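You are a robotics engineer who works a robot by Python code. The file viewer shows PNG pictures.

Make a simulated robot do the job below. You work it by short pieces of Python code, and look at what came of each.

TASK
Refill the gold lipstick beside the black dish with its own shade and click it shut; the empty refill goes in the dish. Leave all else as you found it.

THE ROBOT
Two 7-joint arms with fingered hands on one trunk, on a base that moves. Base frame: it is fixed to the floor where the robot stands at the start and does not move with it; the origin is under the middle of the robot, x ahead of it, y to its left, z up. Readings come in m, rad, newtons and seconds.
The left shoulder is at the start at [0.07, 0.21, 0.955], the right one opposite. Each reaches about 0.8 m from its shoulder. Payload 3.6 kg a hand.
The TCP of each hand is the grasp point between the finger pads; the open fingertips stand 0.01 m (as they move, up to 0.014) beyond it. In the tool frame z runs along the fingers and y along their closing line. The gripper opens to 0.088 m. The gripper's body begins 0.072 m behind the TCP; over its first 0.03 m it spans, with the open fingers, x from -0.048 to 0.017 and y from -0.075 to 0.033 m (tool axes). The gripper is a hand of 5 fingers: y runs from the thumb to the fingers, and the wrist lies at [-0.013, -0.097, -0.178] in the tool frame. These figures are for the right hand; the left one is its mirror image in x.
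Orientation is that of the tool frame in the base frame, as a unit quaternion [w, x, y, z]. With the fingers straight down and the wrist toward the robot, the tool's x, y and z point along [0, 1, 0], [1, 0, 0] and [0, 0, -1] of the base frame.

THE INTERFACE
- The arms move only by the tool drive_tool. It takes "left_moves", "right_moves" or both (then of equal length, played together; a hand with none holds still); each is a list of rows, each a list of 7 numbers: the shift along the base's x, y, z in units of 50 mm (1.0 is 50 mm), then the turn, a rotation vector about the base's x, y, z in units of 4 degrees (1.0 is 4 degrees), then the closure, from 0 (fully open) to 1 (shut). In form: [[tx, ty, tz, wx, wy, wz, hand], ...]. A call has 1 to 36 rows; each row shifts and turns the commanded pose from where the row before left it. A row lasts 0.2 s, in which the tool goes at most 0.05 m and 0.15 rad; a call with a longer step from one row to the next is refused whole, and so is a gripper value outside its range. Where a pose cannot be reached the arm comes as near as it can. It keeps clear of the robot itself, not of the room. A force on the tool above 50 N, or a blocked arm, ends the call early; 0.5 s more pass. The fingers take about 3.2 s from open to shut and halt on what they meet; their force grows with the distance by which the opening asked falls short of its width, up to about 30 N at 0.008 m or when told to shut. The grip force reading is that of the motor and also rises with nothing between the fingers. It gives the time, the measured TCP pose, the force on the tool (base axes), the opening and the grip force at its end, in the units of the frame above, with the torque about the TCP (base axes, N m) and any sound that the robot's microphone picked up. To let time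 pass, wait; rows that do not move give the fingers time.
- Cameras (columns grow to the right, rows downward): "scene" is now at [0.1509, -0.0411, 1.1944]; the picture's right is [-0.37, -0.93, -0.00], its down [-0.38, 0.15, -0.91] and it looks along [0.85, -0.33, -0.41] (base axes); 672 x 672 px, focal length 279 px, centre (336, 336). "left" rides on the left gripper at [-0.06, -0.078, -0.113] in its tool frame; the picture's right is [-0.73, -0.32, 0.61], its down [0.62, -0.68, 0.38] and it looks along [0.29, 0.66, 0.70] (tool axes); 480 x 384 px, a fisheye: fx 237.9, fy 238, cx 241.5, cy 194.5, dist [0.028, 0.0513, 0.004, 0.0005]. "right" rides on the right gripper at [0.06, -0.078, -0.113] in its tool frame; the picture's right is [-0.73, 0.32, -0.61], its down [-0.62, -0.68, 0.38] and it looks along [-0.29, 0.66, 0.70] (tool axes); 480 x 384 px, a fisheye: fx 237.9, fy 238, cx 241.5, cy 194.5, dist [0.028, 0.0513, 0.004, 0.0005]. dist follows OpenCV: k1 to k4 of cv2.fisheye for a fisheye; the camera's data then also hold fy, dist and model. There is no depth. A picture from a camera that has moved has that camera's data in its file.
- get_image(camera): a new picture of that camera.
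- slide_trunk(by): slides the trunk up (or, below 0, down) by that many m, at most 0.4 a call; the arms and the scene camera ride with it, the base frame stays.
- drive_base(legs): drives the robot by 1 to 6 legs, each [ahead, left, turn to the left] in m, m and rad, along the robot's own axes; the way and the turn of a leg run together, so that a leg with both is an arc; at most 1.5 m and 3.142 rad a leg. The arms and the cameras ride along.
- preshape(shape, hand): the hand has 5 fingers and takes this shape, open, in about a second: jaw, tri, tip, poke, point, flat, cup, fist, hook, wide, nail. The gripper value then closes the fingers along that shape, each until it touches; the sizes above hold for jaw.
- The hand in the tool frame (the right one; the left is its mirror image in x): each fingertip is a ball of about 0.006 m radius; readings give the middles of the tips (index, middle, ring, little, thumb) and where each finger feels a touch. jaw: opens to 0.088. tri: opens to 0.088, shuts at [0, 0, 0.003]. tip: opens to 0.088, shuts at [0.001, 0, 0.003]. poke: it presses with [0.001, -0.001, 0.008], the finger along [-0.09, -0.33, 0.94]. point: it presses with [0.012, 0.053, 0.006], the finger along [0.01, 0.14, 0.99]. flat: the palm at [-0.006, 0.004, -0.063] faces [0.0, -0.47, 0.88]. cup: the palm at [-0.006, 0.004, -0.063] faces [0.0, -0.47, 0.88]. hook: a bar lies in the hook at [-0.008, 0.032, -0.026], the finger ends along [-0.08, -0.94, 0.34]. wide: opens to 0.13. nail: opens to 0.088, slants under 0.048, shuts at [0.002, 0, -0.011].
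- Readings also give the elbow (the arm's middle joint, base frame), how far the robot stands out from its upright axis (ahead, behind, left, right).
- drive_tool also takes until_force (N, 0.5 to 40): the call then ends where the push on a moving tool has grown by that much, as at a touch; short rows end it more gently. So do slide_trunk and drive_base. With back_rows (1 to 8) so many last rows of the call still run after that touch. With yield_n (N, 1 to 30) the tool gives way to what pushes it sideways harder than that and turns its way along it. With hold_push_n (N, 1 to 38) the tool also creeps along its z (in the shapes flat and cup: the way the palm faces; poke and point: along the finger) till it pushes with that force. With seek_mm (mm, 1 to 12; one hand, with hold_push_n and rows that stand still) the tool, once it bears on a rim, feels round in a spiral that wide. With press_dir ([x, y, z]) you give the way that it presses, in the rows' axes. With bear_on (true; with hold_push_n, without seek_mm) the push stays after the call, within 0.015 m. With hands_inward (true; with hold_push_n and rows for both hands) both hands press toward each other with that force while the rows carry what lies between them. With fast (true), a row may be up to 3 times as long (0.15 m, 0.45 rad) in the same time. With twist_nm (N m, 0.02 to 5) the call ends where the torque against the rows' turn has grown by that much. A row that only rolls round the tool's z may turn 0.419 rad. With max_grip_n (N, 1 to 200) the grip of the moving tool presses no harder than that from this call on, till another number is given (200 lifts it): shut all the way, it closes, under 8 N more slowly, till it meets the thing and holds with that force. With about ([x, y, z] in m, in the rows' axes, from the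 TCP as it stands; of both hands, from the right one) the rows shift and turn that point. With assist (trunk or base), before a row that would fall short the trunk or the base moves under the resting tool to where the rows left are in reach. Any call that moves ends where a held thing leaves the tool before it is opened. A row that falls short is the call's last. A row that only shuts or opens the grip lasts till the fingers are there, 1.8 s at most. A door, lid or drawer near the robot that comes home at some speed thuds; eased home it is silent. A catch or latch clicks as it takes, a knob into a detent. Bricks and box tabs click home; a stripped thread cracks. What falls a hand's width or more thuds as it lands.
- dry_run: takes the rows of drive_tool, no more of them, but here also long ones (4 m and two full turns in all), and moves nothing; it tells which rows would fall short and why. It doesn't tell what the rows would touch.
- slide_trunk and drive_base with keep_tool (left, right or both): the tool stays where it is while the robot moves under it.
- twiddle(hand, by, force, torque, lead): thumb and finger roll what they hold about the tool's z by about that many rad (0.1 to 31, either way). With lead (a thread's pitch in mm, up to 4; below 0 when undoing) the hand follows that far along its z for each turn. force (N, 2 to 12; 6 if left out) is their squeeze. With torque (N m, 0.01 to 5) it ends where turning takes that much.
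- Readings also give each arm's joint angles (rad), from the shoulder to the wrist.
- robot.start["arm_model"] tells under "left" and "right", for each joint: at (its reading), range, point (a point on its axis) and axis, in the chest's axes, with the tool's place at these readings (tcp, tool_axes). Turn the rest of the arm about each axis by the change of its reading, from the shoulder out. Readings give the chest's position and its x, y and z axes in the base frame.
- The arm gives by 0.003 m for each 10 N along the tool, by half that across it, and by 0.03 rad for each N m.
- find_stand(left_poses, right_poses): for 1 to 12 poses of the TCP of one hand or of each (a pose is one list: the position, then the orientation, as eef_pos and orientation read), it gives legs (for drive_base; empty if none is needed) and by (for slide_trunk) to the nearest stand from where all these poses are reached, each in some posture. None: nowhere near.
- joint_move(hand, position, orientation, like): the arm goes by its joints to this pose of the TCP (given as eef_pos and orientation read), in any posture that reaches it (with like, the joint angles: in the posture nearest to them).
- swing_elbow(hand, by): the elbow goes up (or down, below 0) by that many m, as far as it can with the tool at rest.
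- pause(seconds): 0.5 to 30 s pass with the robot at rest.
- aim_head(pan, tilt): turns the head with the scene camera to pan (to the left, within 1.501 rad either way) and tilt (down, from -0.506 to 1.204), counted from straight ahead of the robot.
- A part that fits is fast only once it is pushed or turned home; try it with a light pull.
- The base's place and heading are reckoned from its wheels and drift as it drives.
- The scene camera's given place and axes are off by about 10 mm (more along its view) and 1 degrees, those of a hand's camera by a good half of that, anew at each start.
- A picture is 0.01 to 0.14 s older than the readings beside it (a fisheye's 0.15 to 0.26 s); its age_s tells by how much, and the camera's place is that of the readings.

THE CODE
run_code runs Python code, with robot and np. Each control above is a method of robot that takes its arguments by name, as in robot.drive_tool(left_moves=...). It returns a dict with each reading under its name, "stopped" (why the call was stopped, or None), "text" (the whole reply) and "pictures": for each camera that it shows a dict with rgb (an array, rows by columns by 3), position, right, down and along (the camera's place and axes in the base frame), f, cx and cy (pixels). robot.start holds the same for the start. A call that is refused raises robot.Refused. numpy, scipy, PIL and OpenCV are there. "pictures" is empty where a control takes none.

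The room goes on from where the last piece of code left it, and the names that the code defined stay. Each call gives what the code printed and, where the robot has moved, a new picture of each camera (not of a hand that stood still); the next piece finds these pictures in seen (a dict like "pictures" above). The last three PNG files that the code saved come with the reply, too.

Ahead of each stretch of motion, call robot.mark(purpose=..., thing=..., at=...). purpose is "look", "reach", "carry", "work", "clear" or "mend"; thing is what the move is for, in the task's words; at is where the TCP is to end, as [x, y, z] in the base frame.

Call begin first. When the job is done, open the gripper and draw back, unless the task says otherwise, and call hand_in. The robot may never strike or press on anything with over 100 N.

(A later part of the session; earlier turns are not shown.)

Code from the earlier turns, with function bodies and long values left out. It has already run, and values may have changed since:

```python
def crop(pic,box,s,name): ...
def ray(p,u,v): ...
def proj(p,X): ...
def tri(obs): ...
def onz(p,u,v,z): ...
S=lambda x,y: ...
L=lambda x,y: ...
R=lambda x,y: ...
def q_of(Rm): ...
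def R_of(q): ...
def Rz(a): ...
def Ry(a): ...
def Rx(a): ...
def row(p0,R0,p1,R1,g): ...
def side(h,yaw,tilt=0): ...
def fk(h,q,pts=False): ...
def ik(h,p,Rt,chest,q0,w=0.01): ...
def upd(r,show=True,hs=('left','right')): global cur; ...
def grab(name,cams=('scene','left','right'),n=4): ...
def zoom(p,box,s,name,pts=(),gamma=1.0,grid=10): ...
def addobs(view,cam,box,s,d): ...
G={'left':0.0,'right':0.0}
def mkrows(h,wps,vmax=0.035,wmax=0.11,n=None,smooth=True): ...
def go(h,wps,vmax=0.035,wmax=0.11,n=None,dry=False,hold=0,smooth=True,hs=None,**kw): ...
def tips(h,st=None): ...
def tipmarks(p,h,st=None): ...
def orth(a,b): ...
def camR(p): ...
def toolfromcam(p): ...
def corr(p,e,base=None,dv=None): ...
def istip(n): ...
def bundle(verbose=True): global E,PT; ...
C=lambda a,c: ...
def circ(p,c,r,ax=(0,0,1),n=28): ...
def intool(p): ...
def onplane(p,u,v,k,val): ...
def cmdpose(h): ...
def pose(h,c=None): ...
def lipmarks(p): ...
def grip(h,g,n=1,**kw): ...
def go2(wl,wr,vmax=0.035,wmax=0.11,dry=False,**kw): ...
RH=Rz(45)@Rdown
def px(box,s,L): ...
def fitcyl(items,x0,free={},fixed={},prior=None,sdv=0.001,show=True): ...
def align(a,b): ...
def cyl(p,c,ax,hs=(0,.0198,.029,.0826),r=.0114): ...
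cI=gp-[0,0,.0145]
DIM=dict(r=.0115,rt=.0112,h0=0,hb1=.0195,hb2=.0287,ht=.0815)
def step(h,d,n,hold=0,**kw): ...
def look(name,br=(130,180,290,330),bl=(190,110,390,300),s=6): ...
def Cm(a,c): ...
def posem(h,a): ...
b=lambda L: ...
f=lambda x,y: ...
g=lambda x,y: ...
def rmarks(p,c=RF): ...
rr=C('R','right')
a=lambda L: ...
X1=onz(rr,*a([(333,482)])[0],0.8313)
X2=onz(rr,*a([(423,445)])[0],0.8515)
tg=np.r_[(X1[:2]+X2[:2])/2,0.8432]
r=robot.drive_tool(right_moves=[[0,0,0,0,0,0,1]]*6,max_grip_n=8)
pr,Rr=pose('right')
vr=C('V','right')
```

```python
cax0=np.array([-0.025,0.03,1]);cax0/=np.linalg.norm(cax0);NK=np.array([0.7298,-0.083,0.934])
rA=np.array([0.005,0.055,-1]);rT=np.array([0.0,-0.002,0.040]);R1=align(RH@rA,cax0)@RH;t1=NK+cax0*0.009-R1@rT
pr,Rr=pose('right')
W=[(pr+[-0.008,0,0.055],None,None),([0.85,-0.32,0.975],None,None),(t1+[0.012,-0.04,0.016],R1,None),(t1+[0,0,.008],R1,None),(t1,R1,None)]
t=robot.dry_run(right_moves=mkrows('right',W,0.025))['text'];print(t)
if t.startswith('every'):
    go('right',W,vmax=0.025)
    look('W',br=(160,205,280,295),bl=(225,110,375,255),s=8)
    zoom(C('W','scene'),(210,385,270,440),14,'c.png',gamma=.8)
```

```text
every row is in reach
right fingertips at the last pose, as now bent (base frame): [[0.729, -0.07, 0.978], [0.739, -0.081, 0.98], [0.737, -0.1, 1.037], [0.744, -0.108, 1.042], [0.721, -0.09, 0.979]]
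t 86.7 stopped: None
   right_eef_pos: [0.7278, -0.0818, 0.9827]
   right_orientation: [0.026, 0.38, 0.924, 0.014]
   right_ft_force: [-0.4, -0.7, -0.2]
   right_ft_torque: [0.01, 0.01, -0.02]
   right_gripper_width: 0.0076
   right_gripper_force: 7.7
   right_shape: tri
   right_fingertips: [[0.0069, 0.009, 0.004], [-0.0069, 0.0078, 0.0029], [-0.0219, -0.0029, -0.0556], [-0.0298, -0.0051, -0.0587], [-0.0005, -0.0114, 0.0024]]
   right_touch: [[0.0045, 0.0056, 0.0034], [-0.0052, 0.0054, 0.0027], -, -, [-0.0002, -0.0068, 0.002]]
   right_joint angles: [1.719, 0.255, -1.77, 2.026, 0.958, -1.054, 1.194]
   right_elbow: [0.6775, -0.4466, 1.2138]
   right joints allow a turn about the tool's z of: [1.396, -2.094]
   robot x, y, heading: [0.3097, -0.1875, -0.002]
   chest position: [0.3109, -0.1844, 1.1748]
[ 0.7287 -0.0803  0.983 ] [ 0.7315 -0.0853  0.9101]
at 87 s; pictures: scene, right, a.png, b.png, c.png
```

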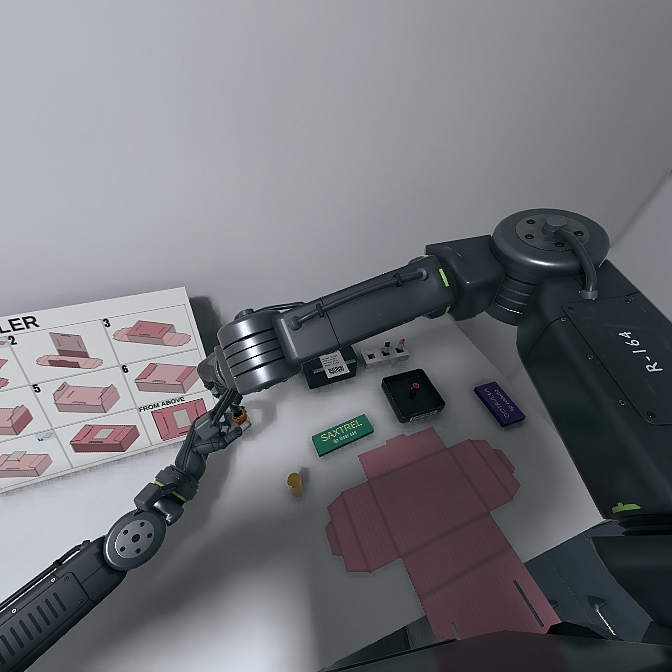

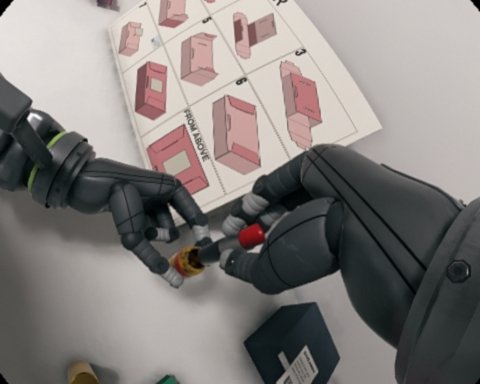

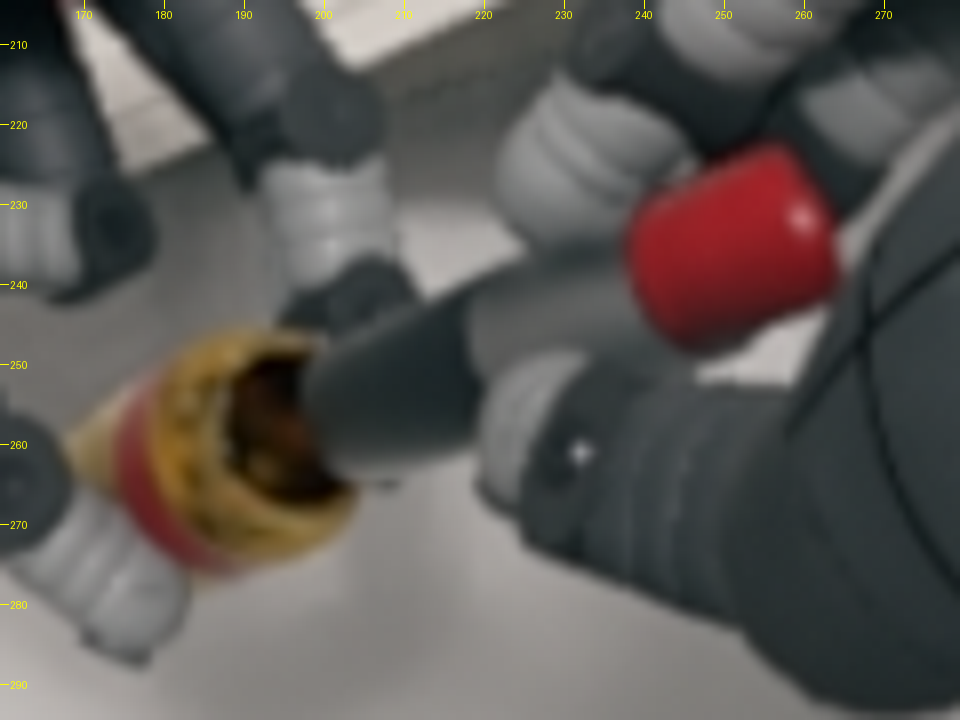

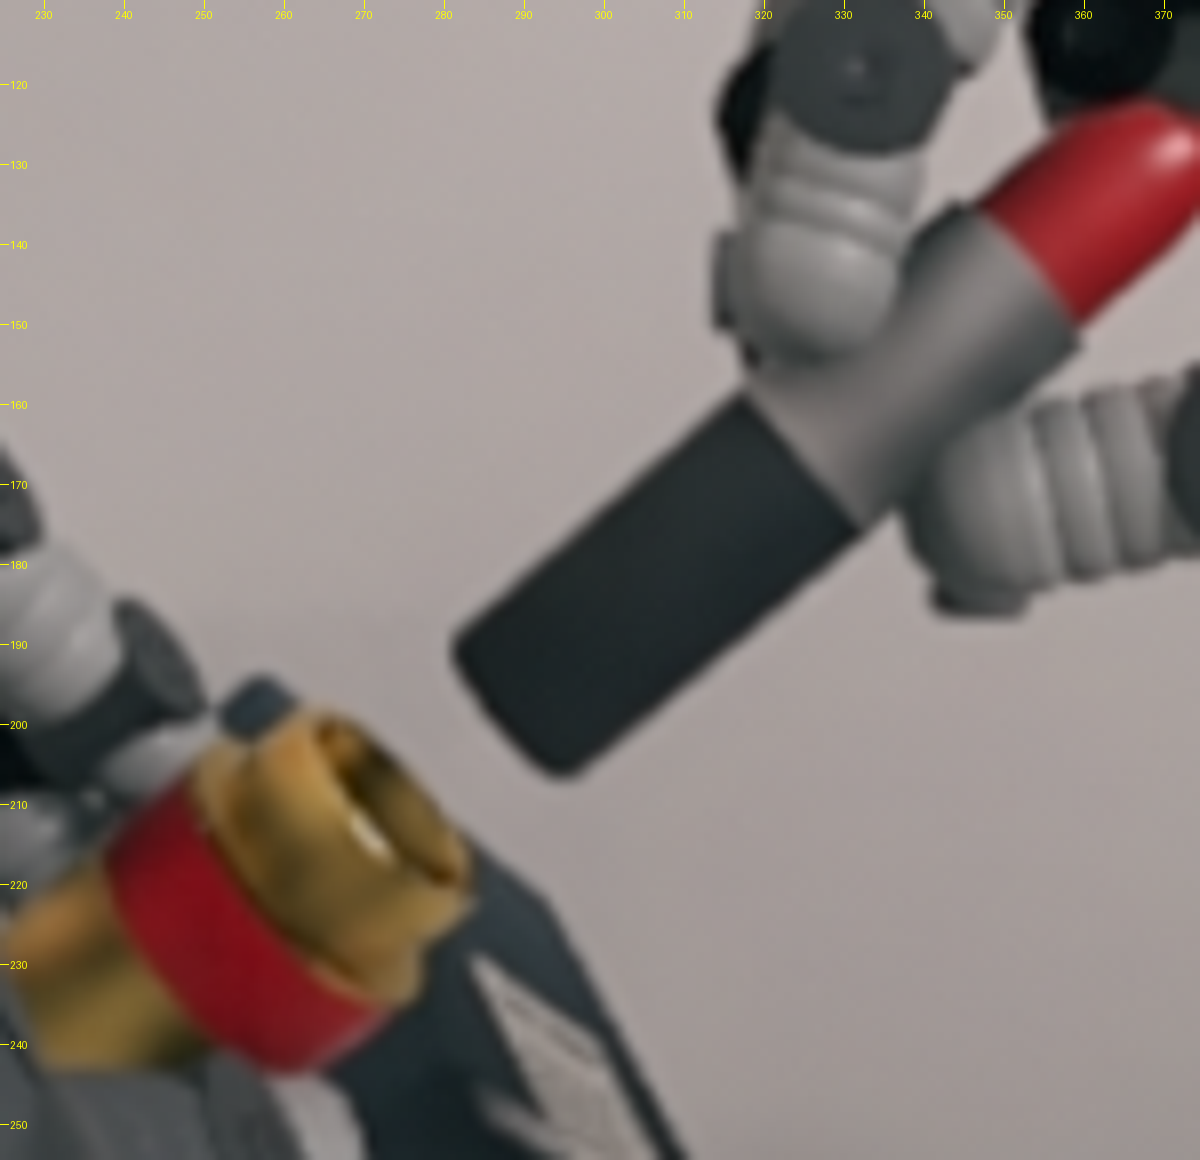

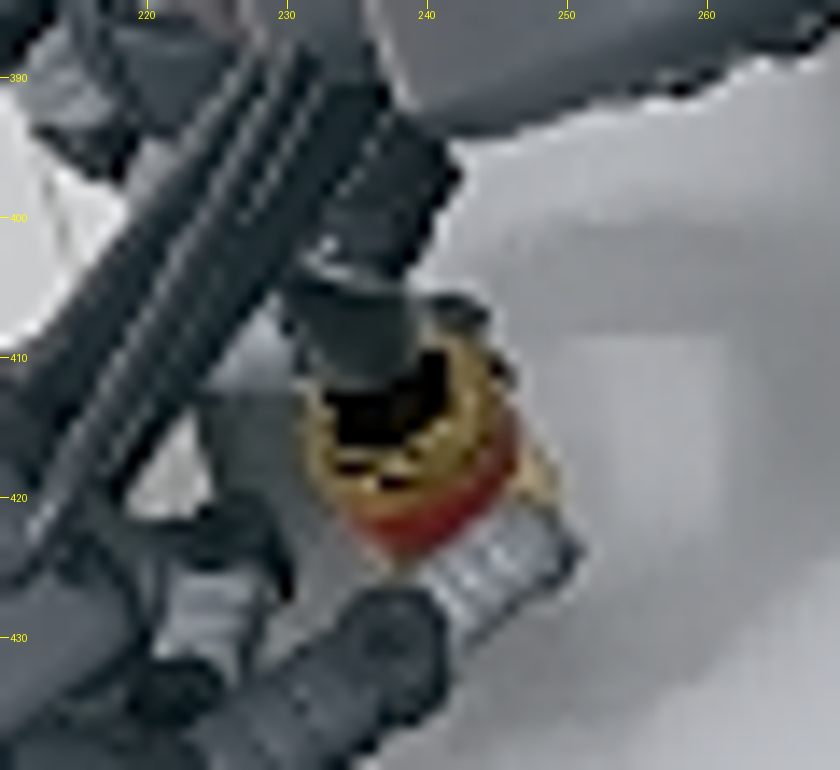

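```python
wr,wl=Cm('W','right'),Cm('W','left');a=lambda L:px((160,205),8,L);b=lambda L:px((225,110),8,L)
def both(I1,I2,x1,x2,f1,f2):
    _,_,D1=fitcyl(I1,x1,fixed=DIM,free=f1,sdv=.0008,show=False);_,_,D2=fitcyl(I2,x2,fixed=DIM,free=f2,sdv=.0008,show=False)
    dv=(D1['dv']+D2['dv'])/2;print('dv',D1['dv'],D2['dv'])
    sh=lambda I:[((dict(i[0],position=i[0]['position']+dv) if i[0]['cam']=='right' else i[0]),)+tuple(i[1:]) for i in I]
    return fitcyl(sh(I1),x1,fixed=DIM,free=f1,sdv=1e-5),fitcyl(sh(I2),x2,fixed=DIM,free=f2,sdv=1e-5),dv
I1=[(wr,'axis',0,'L',a([(695,267)])),(wr,'side','rs',0,a([(500,270),(440,298),(350,344),(420,468),(460,456)])),(wr,'ring','rs','h0',a([(300,400),(322,452),(370,479)])),(wr,'ring','rs','hf',a([(468,330),(482,380)])),
 (wl,'axis',0,'L',b([(1020,272)])),(wl,'axis',0,'h0',b([(507,712)])),(wl,'axis',0,'hf',b([(802,461)])),(wl,'side','rs',0,b([(490,602),(600,507),(720,406),(610,750),(720,656),(840,553),(1060,369)]))]
I2=[(wr,'ring','rn','hn',a([(270,327),(310,338),(356,495),(325,540)])),(wr,'ring','rh','hn',a([(228,425),(250,480),(305,507),(270,352)])),(wr,'side','r',0,a([(90,414),(140,377),(250,574)])),(wr,'ring','r','hb1',a([(113,450),(135,522),(185,570)])),(wr,'ring','r','hb2',a([(150,440),(172,515),(220,560)])),
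 (wl,'axis',0,'hn',b([(387,802)])),(wl,'side','r',0,b([(60,897),(20,935),(150,814),(350,1048)])),(wl,'side','rn',0,b([(280,722),(450,924)])),
 (wl,'ring','r','hb1',b([(106,880),(160,980),(250,1060)])),(wl,'ring','r','hb2',b([(192,800),(255,905),(345,992)]))]
(rc,rax,D1),(c0,ax,D2),dv=both(I1,I2,[0.729,-0.082,0.943],cI,dict(L=.048,hf=.028,rs=.0067),dict(rh=.0075))
nk=c0+ax*DIM['hn'];e=rc-nk;print('neck',nk,'height',e@ax,'lateral',e-ax*(e@ax),'angle',np.degrees(np.arccos(ax@rax)))
pl,Rl=posem('left','W');print('case in left tool',Rl.T@(c0+ax*.014-pl),Rl.T@ax)
```

```text
dv [-0.0008 -0.0001 -0.    ] [-0.0005 -0.0002 -0.0005]
c [ 0.7302 -0.0822  0.9434] ax [-0.0261  0.0297  0.9992] {'L': 0.0481, 'hf': 0.0277, 'rs': 0.0067} dv [0. 0. 0.] rms 0.25
[ 0.1  0.  -0.5 -0.2 -0.4 -0.2  0.1 -0.4  0.4  0.6 -0.  -0.3  0.1  0.1 -0.  -0.2 -0.1  0.2  0.2  0.3  0.1  0.5  0.1 -0.2  0.1  0.   0.   0. ]
c [ 0.7289 -0.0837  0.8946] ax [0.0079 0.063  0.998 ] {'rh': 0.0077} dv [-0. -0. -0.] rms 0.54
[-0.9 -0.1  0.8 -2.2  0.4  0.  -0.2 -0.1  0.   0.6  0.   0.4  0.7  0.2  0.1 -0.4 -1.   0.1  0.2 -0.  -0.1 -0.1  0.5  0.3  0.   0.   0.3  0.4 -0.2 -0.1 -0.7
 -0.  -0.  -0. ]
neck [ 0.7292 -0.0813  0.9324] height 0.010905487368309427 lateral [ 0.0009 -0.0016  0.0001] angle 2.726151882489103
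case in left tool [ 0.0016 -0.0013 -0.0026] [-0.998   0.0342 -0.0535]
at 87 s; pictures: none, as the robot has not moved
```

```python
axm=np.array([-0.005,0.055,1]);axm/=np.linalg.norm(axm)
def place(pt,a_from,pt_to,a_to):
    p,Rm=pose('right');dR=align(a_from,a_to);return pt_to+dR@(p-pt),dR@Rm
tp,tR=place(rc,rax,nk+[0.0005,0,0]+axm*0.003,axm)
robot.mark(purpose="work",thing="red refill",at=[float(x) for x in tp-axm*0.029])
go('right',[(tp,tR,None)],n=3)
look('X',br=(160,205,280,295),bl=(225,110,375,255),s=8)
```

```text
t 87.8 stopped: None
   right_eef_pos: [0.7283, -0.08, 0.9736]
   right_orientation: [0.02, 0.381, 0.925, -0.001]
   right_ft_force: [-0.3, -0.2, -0.6]
   right_ft_torque: [-0.03, -0.01, 0.01]
   right_gripper_width: 0.0072
   right_gripper_force: 8.2
   right_shape: tri
   right_fingertips: [[0.0069, 0.009, 0.004], [-0.0069, 0.0078, 0.0029], [-0.0219, -0.0029, -0.0556], [-0.0298, -0.0051, -0.0587], [-0.0005, -0.0114, 0.0024]]
   right_touch: [[0.0055, 0.0066, 0.0023], [-0.0056, 0.0048, 0.0043], -, -, [-0.0013, -0.0073, 0.0019]]
   right_joint angles: [1.71, 0.234, -1.777, 1.993, 0.99, -1.054, 1.168]
   right_elbow: [0.6793, -0.4403, 1.2111]
   right joints allow a turn about the tool's z of: [1.396, -2.094]
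   robot x, y, heading: [0.3097, -0.1875, -0.002]
   chest position: [0.3109, -0.1843, 1.1748]
[ 0.7296 -0.0787  0.9745] [ 0.7315 -0.0853  0.91  ]
at 88 s; pictures: scene, right, a.png, b.png
```

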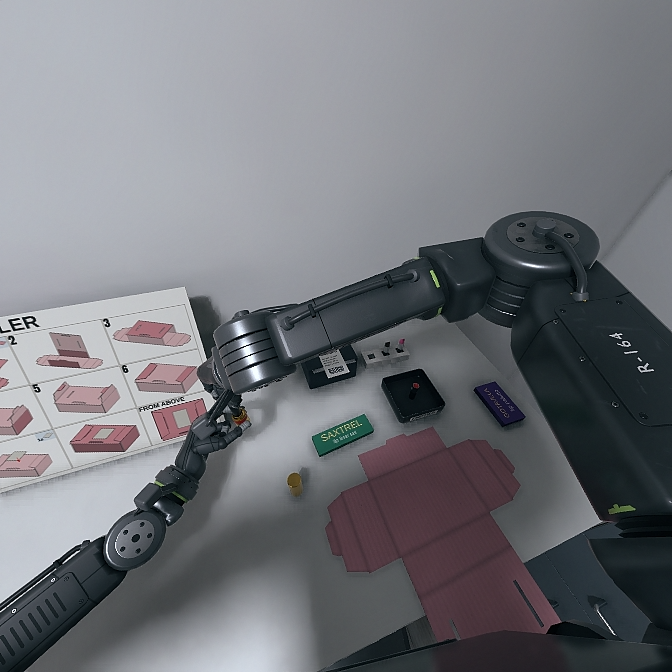

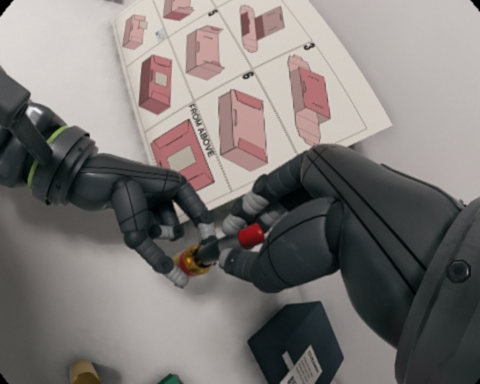

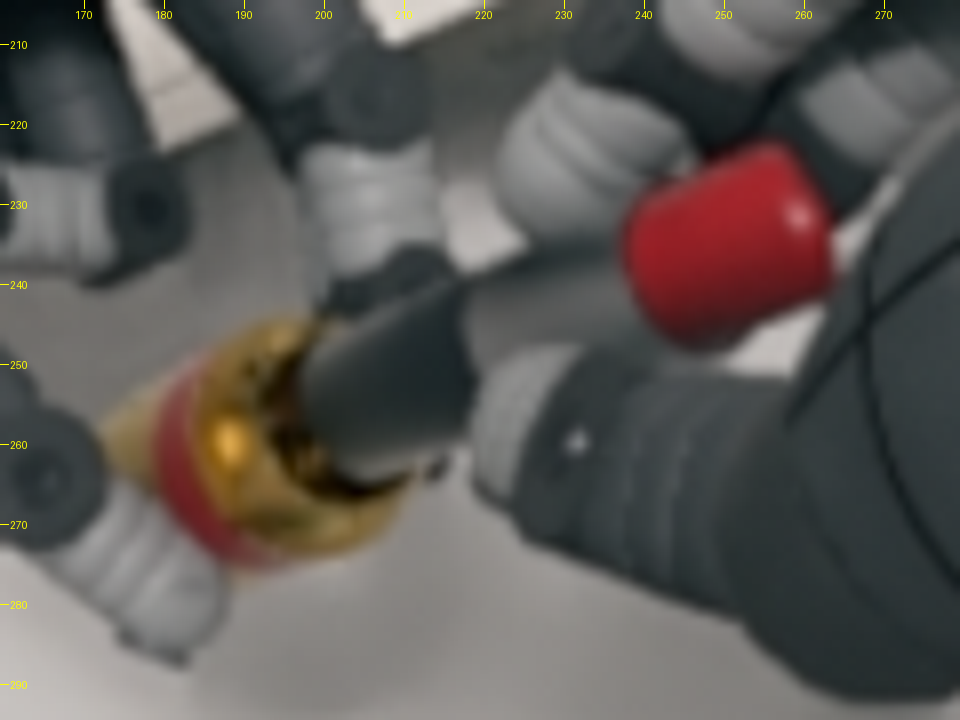

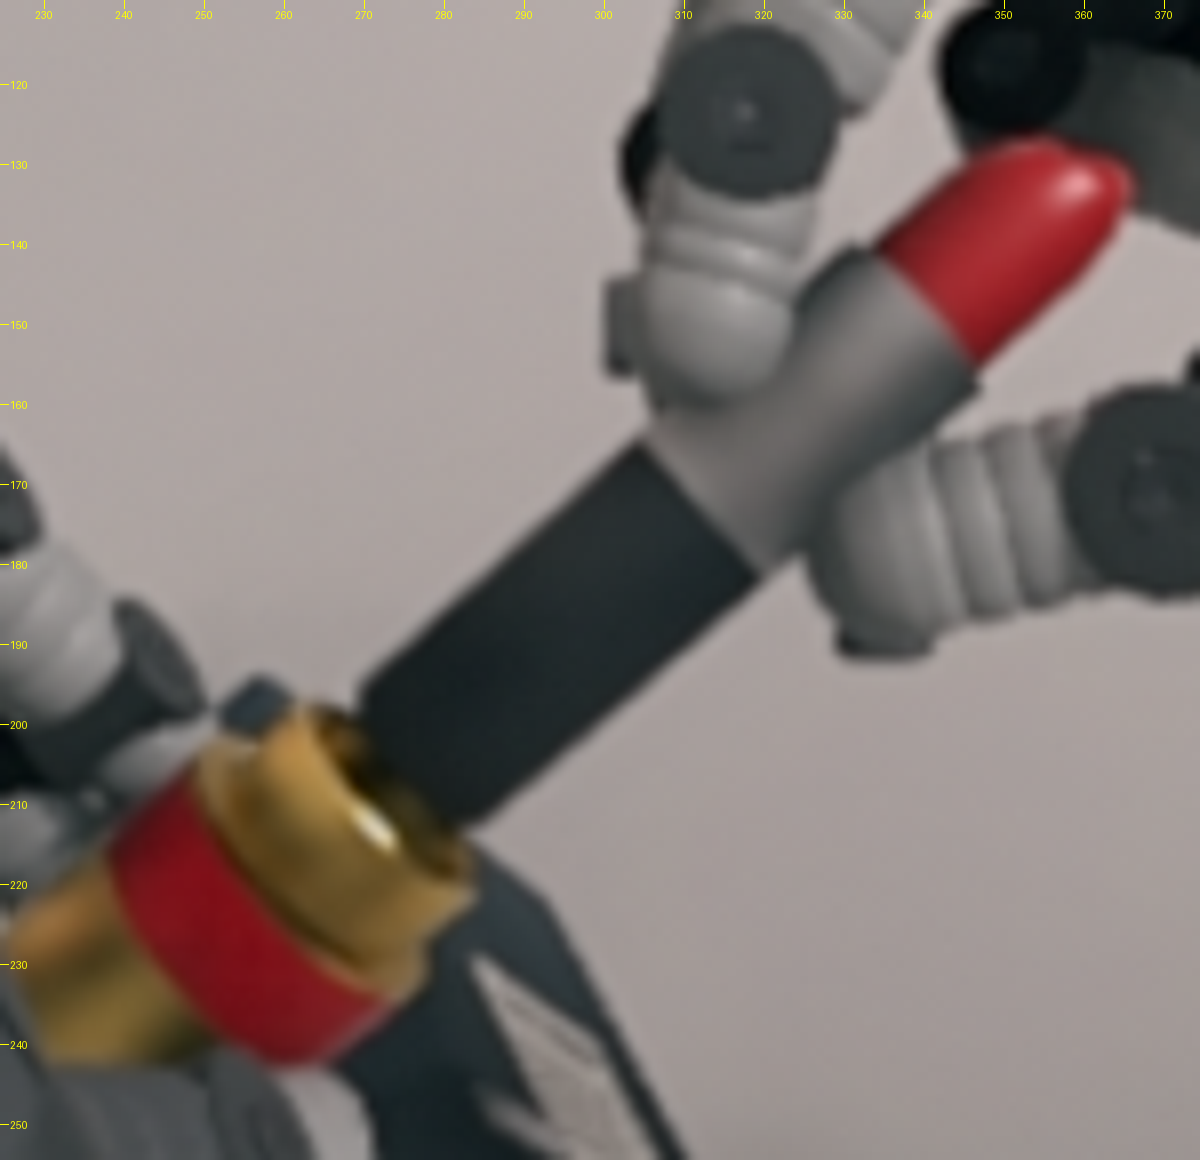

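```python
def steps(h,ds,**kw):
    rows=[[float(x) for x in np.array(d,float)/0.05]+[0,0,0,G[h]] for d in ds]
    return upd(robot.drive_tool(**{h+'_moves':rows},**kw))
steps('right',[np.array([-0.0004,-0.0007,0])-axm*0.0008]+[-axm*0.002]*3+[-axm*0.0035]*5+[-axm*0.0015]*5,until_force=3)
look('Y',br=(160,205,280,295),bl=(215,130,365,275),s=8)
```

```text
t 91.2 stopped: stopped in row 14 (right hand): the force on the tool changed by as much as was asked; the commanded pose now lies on the row's line, as far along as the tool got
   left_eef_pos: [0.7312, -0.0844, 0.9095]
   left_orientation: [0.581, 0.407, 0.577, -0.405]
   left_ft_force: [-0.4, -0.8, 0.7]
   left_ft_torque: [0.02, -0.02, 0.01]
   left_gripper_width: 0.0153
   left_gripper_force: 18.0
   left_shape: tri
   left_fingertips: [[-0.0073, 0.0136, 0.0035], [0.0082, 0.0139, 0.0034], [0.0215, -0.004, -0.0548], [0.0313, -0.0044, -0.0583], [0.0003, -0.0151, 0.0022]]
   left_touch: [[-0.006, 0.0103, 0.0019], [0.0081, 0.0107, 0.0014], -, -, [0.0009, -0.0118, 0.0012]]
   left_joint angles: [-0.119, 0.88, -0.656, 2.121, 1.621, 0.305, 0.534]
   left_elbow: [0.374, 0.2474, 0.9629]
   right_eef_pos: [0.7292, -0.0819, 0.9457]
   right_orientation: [0.021, 0.381, 0.924, -0.002]
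   right_ft_force: [-0.1, -0.5, 0.8]
   right_ft_torque: [0.0, -0.02, 0.0]
   right_gripper_width: 0.0077
   right_gripper_force: 8.6
   right_shape: tri
   right_fingertips: [[0.0069, 0.009, 0.004], [-0.0086, 0.0074, 0.003], [-0.0219, -0.0029, -0.0556], [-0.0298, -0.0051, -0.0587], [-0.0005, -0.0114, 0.0024]]
   right_touch: [[0.0051, 0.0055, 0.0039], [-0.0047, 0.0051, 0.0027], -, -, [-0.0012, -0.0074, 0.0023]]
   right_joint angles: [1.648, 0.232, -1.813, 1.986, 0.904, -1.042, 1.19]
   right_elbow: [0.6778, -0.4421, 1.1926]
   right joints allow a turn about the tool's z of: [1.396, -2.094]
   robot x, y, heading: [0.3097, -0.1875, -0.002]
   chest position: [0.3109, -0.1843, 1.1748]
   stopped in row 14 (right hand): the force on the tool changed by as much as was asked; the commanded pose now lies on the row's line, as far along as the tool got
[ 0.7282 -0.0814  0.9466] [ 0.7315 -0.0853  0.9096]
at 91 s; pictures: scene, right, a.png, b.png
```

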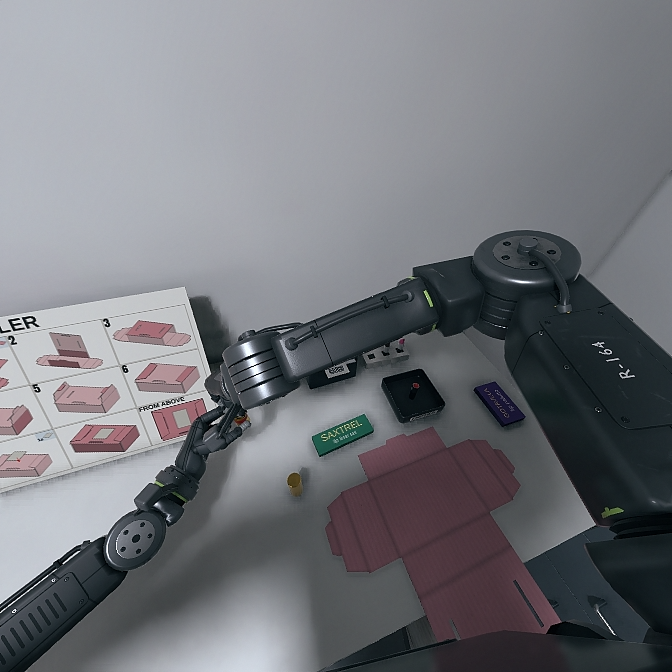

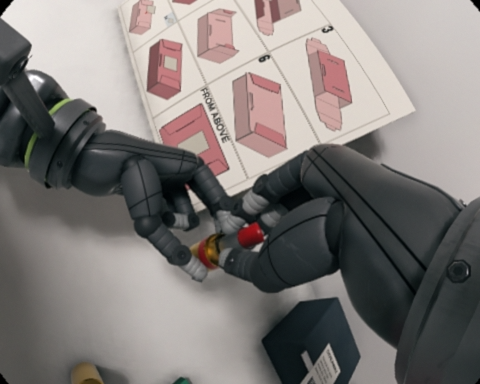

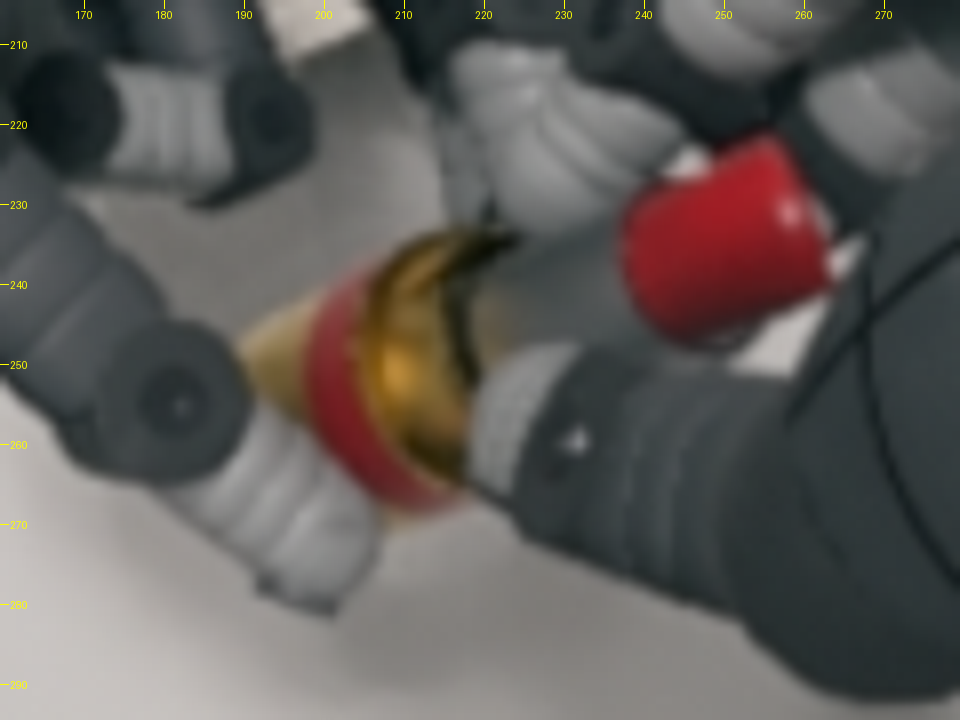

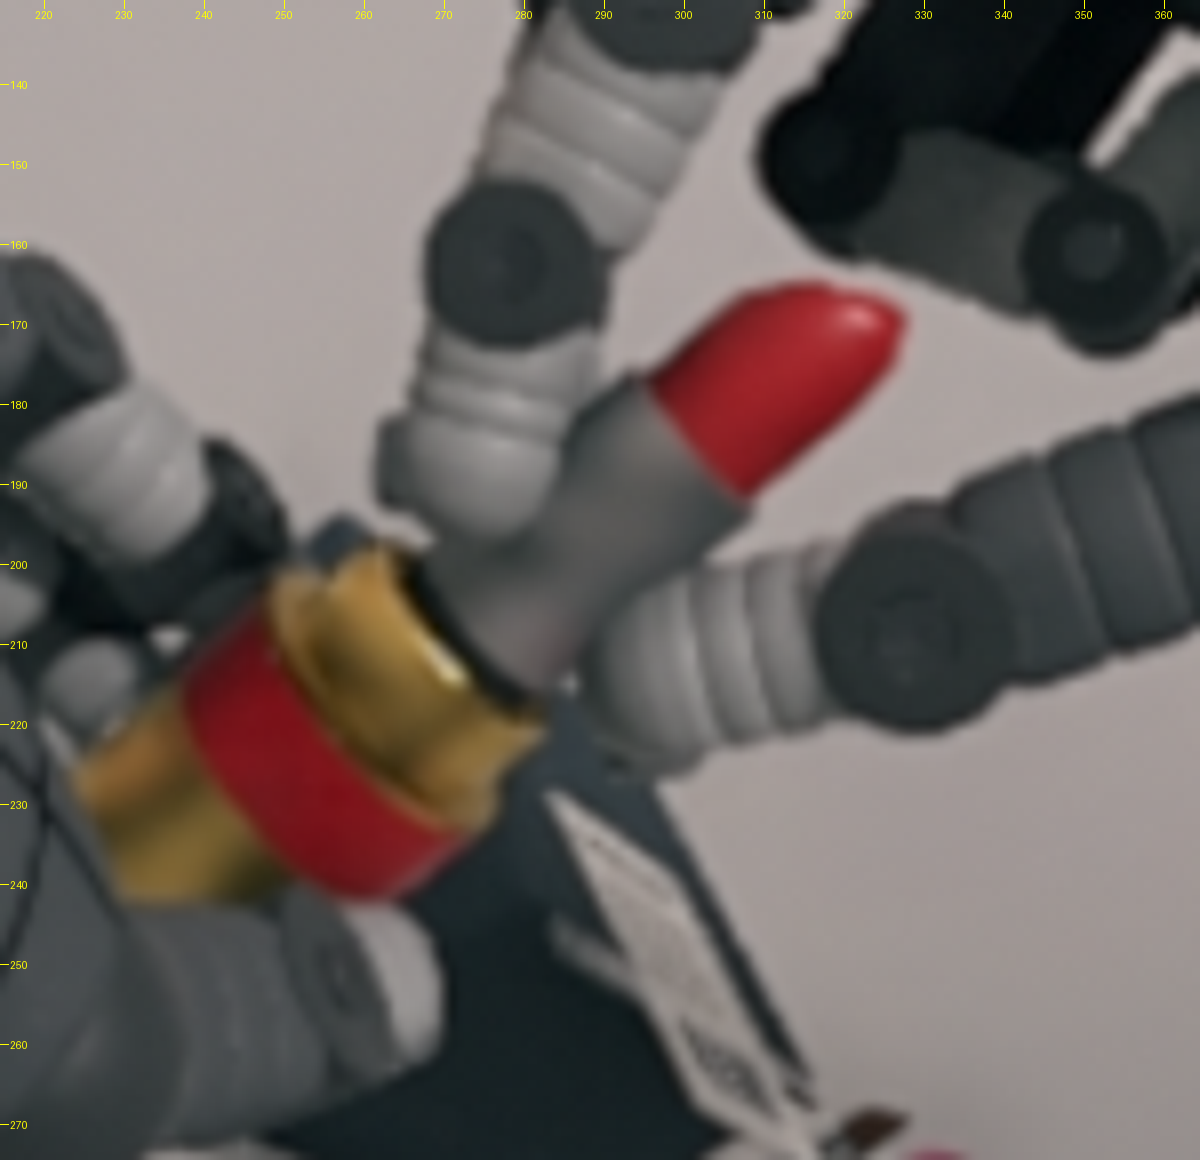

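```python
mr=Cm('M','right');Xc=onz(mr,*px((130,180),6,[(693,318)])[0],0.8535);Xb=onz(mr,*px((130,180),6,[(428,445)])[0],0.801);print(Xc,Xb)
CAP=np.r_[(Xc[:2]+Xb[:2])/2,0.801]
robot.mark(purpose="clear",thing="red refill",at=[0.728,-0.079,0.995])
r=robot.drive_tool(right_moves=[[0,0,0,0,0,0,0.66]]);G['right']=0.66;upd(r,hs=('right',))
grab('Z0',n=2);zoom(C('Z0','left'),(215,130,365,275),6,'c.png',gamma=.8)
pr,Rr=pose('right')
robot.mark(purpose="reach",thing="gold lipstick's cap",at=[float(CAP[0]),float(CAP[1]),0.838])
go('right',[(pr+axm*.03,None,None),(pr+axm*.058,None,0.62),([0.67,-0.14,1.0],RH,0.58),(CAP+[0,0,.125],RH,0.58),(CAP+[0,0,.071],RH,0.58)],vmax=0.016)
look('Z',bl=(215,130,365,275))
zr=Cm('Z','right');zoom(zr,(150,200,280,310),7,'a.png',cyl(zr,CAP,[0,0,1],hs=(0,.0522),r=.0113),gamma=.8)
zoom(zr,(270,60,400,170),8,'c.png',gamma=.8)
```

```text
[ 0.6323 -0.1645  0.8535] [ 0.6327 -0.1651  0.801 ]
t 93.0 stopped: None
   right_eef_pos: [0.7292, -0.082, 0.9454]
   right_orientation: [0.021, 0.381, 0.924, -0.002]
   right_ft_force: [-0.7, 0.5, -0.2]
   right_mean force: [0.01, 0.23, 0.63]
   right_ft_torque: [-0.06, 0.0, 0.04]
   right_gripper_width: 0.0296
   right_gripper_force: 0.1
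   right_shape: tri
   right_fingertips: [[0.0073, 0.021, 0.0027], [-0.0068, 0.0207, 0.0024], [-0.0211, -0.0058, -0.0469], [-0.0293, -0.0057, -0.0541], [-0.0006, -0.0208, 0.0034]]
   right_joint angles: [1.648, 0.232, -1.813, 1.986, 0.902, -1.042, 1.19]
   right_elbow: [0.6778, -0.4421, 1.1926]
   right joints allow a turn about the tool's z of: [1.396, -2.094]
   robot x, y, heading: [0.3097, -0.1875, -0.002]
   chest position: [0.3109, -0.1844, 1.1748]
t 97.5 stopped: None
   right_eef_pos: [0.6325, -0.1653, 0.8708]
   right_orientation: [0.002, 0.381, 0.925, 0.001]
   right_ft_force: [0.4, 0.3, -0.1]
   right_ft_torque: [0.03, -0.01, -0.02]
   right_gripper_width: 0.0365
   right_gripper_force: 0.1
   right_shape: tri
   right_fingertips: [[0.0078, 0.0243, 0.0025], [-0.0067, 0.0254, 0.003], [-0.0211, -0.0064, -0.046], [-0.0311, -0.0077, -0.0517], [0.0002, -0.0254, 0.0028]]
   right_joint angles: [1.449, 0.469, -1.986, 2.374, 0.483, -1.155, 1.407]
   right_elbow: [0.6566, -0.5124, 1.1272]
   right joints allow a turn about the tool's z of: [1.396, -1.047]
   robot x, y, heading: [0.3097, -0.1875, -0.002]
   chest position: [0.3106, -0.1848, 1.175]
[ 0.6333 -0.1662  0.8714] [ 0.7313 -0.0857  0.9096]
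at 98 s; pictures: scene, right, b.png, a.png, c.png
```

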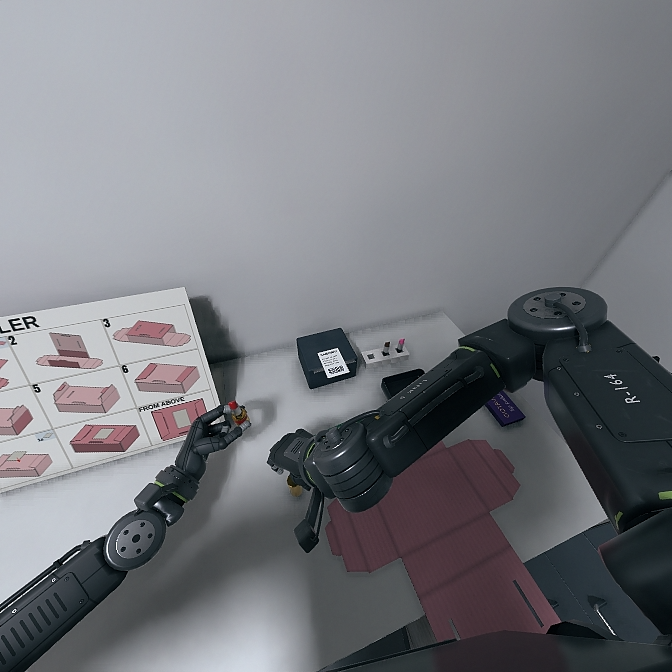

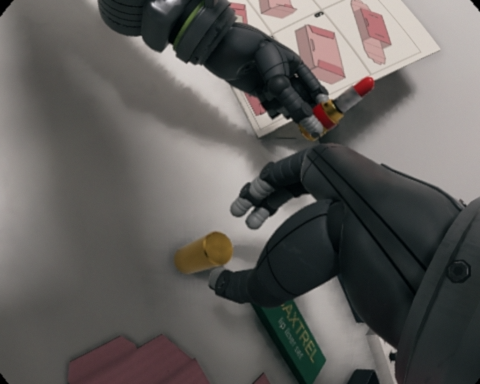

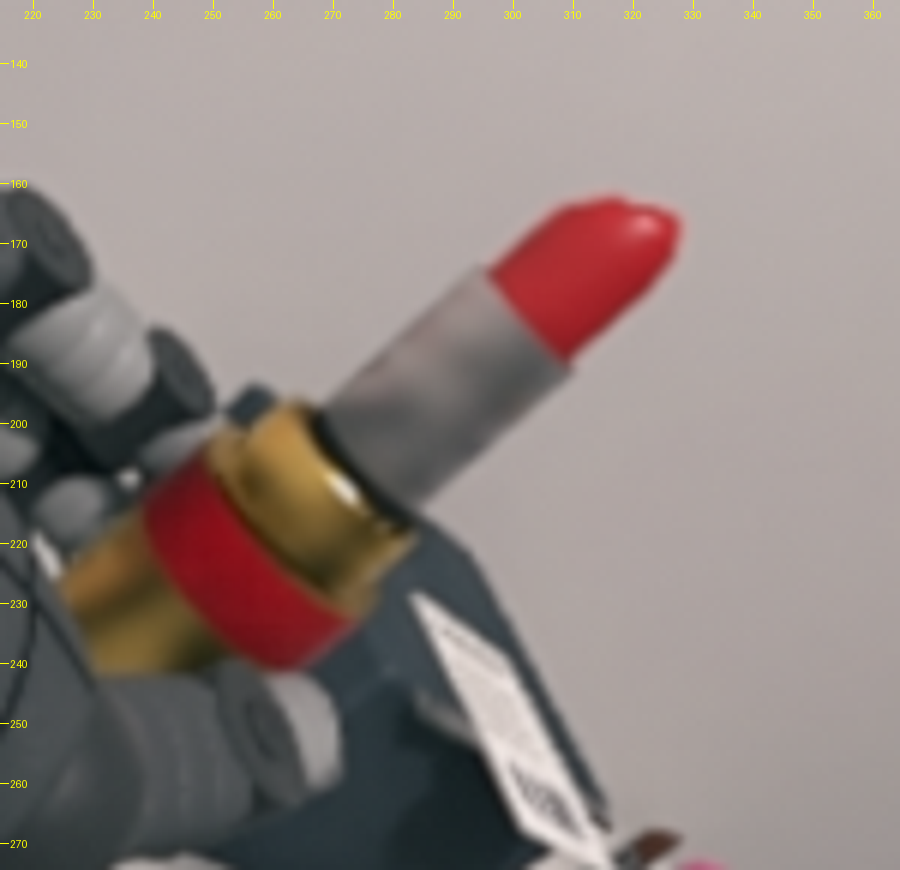

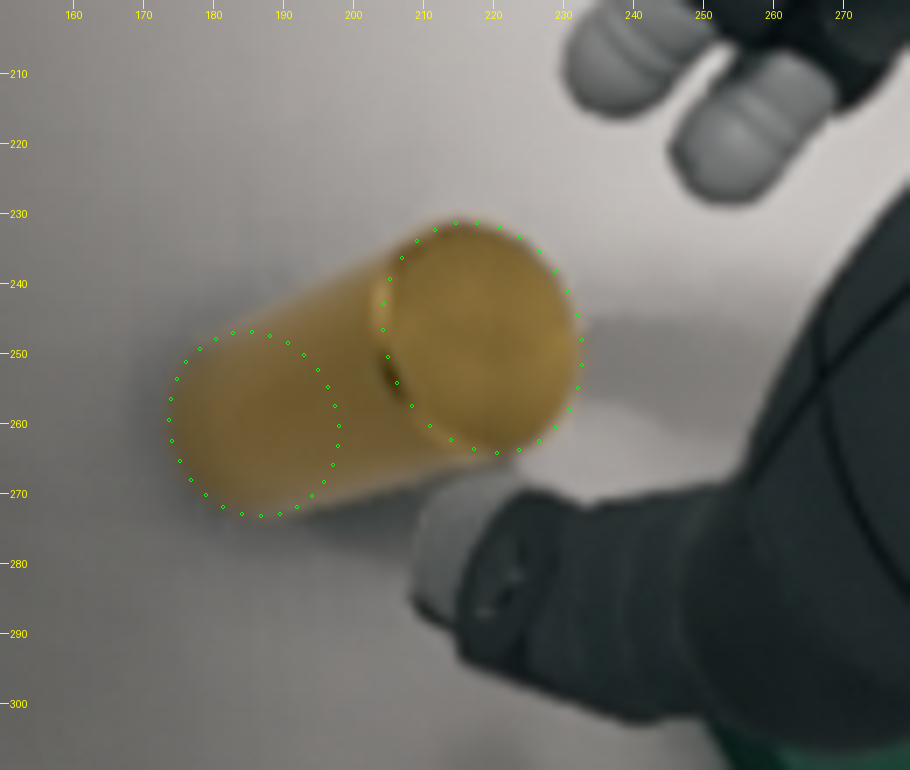

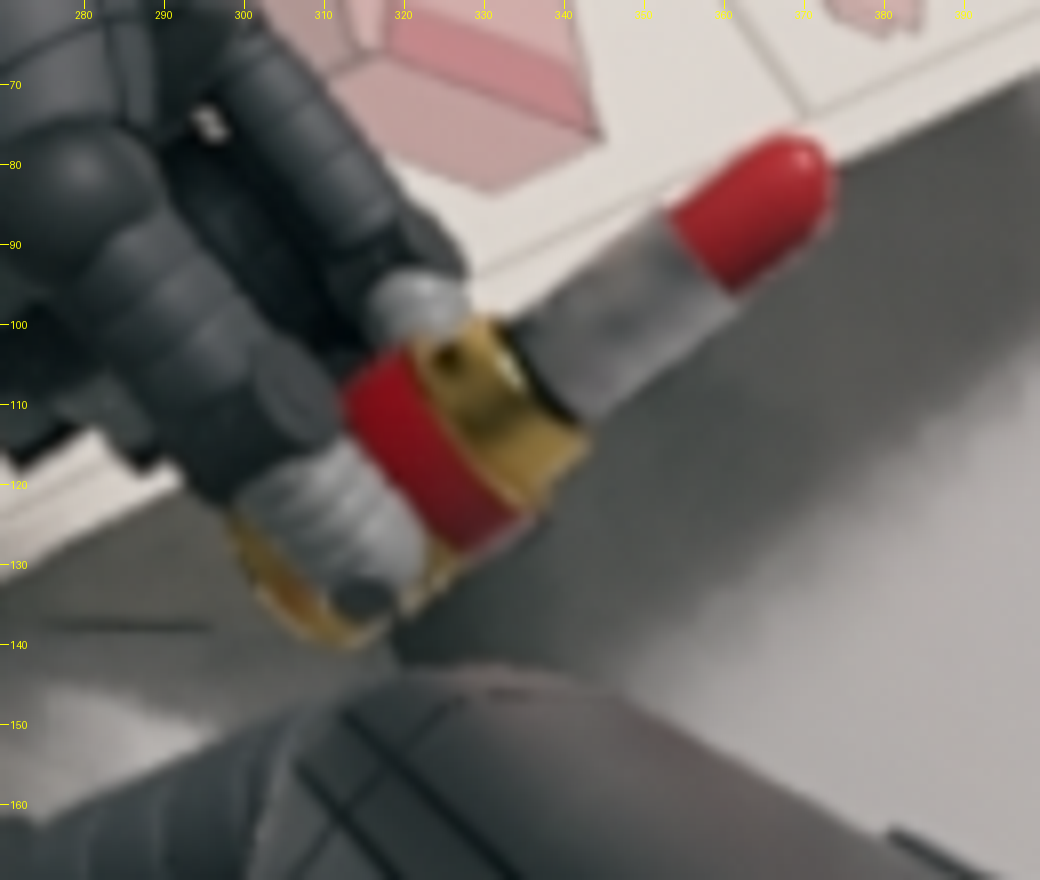

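```python
pm,_=posem('right','Z');p0,_=pose('right')
go('right',[(p0+(CAP+[0,0,.037]-pm),RH,0.61)],vmax=0.008)
r=robot.drive_tool(right_moves=[[0,0,0,0,0,0,1]]*5,max_grip_n=12);G['right']=1.;upd(r,hs=('right',))
look('AA',bl=(215,130,365,275))
zoom(C('AA','right'),(300,30,420,135),9,'c.png',gamma=.8)
```

```text
t 99.2 stopped: None
   right_eef_pos: [0.6326, -0.1653, 0.8367]
   right_orientation: [-0.002, 0.385, 0.923, 0.0]
   right_ft_force: [-0.4, 0.9, 0.3]
   right_ft_torque: [-0.03, -0.02, 0.0]
   right_gripper_width: 0.0354
   right_gripper_force: 0.0
   right_shape: tri
   right_fingertips: [[0.0078, 0.0239, 0.0028], [-0.0071, 0.0239, 0.0033], [-0.0211, -0.0064, -0.046], [-0.0311, -0.0077, -0.0517], [0.0001, -0.0241, 0.0024]]
   right_joint angles: [1.381, 0.452, -2.037, 2.313, 0.394, -1.127, 1.431]
   right_elbow: [0.6566, -0.5078, 1.1053]
   right joints allow a turn about the tool's z of: [0.349, -1.047]
   robot x, y, heading: [0.3097, -0.1875, -0.002]
   chest position: [0.3077, -0.1848, 1.1732]
t 101.4 stopped: None
   right_eef_pos: [0.6313, -0.1641, 0.8367]
   right_orientation: [-0.002, 0.385, 0.923, -0.001]
   right_ft_force: [1.1, 0.2, 0.6]
   right_mean force: [0.02, 0.17, -0.01]
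   right_ft_torque: [-0.01, 0.01, 0.0]
   right_gripper_width: 0.0158
   right_gripper_force: 8.5
   right_shape: tri
   right_fingertips: [[0.0071, 0.0127, 0.0044], [-0.0081, 0.0138, 0.0027], [-0.0205, -0.0057, -0.0528], [-0.0305, -0.0065, -0.0582], [0.0, -0.0158, 0.0024]]
   right_touch: [[0.0046, 0.0099, 0.0041], [-0.0076, 0.0109, 0.004], -, -, [-0.0011, -0.0121, 0.0024]]
   right_joint angles: [1.379, 0.449, -2.037, 2.311, 0.391, -1.127, 1.431]
   right_elbow: [0.6551, -0.5059, 1.1062]
   right joints allow a turn about the tool's z of: [0.349, -1.047]
   robot x, y, heading: [0.3097, -0.1875, -0.002]
   chest position: [0.3077, -0.1848, 1.1732]
[ 0.6322 -0.1642  0.8385] [ 0.7314 -0.0856  0.9096]
at 101 s; pictures: scene, right, a.png, b.png, c.png
```

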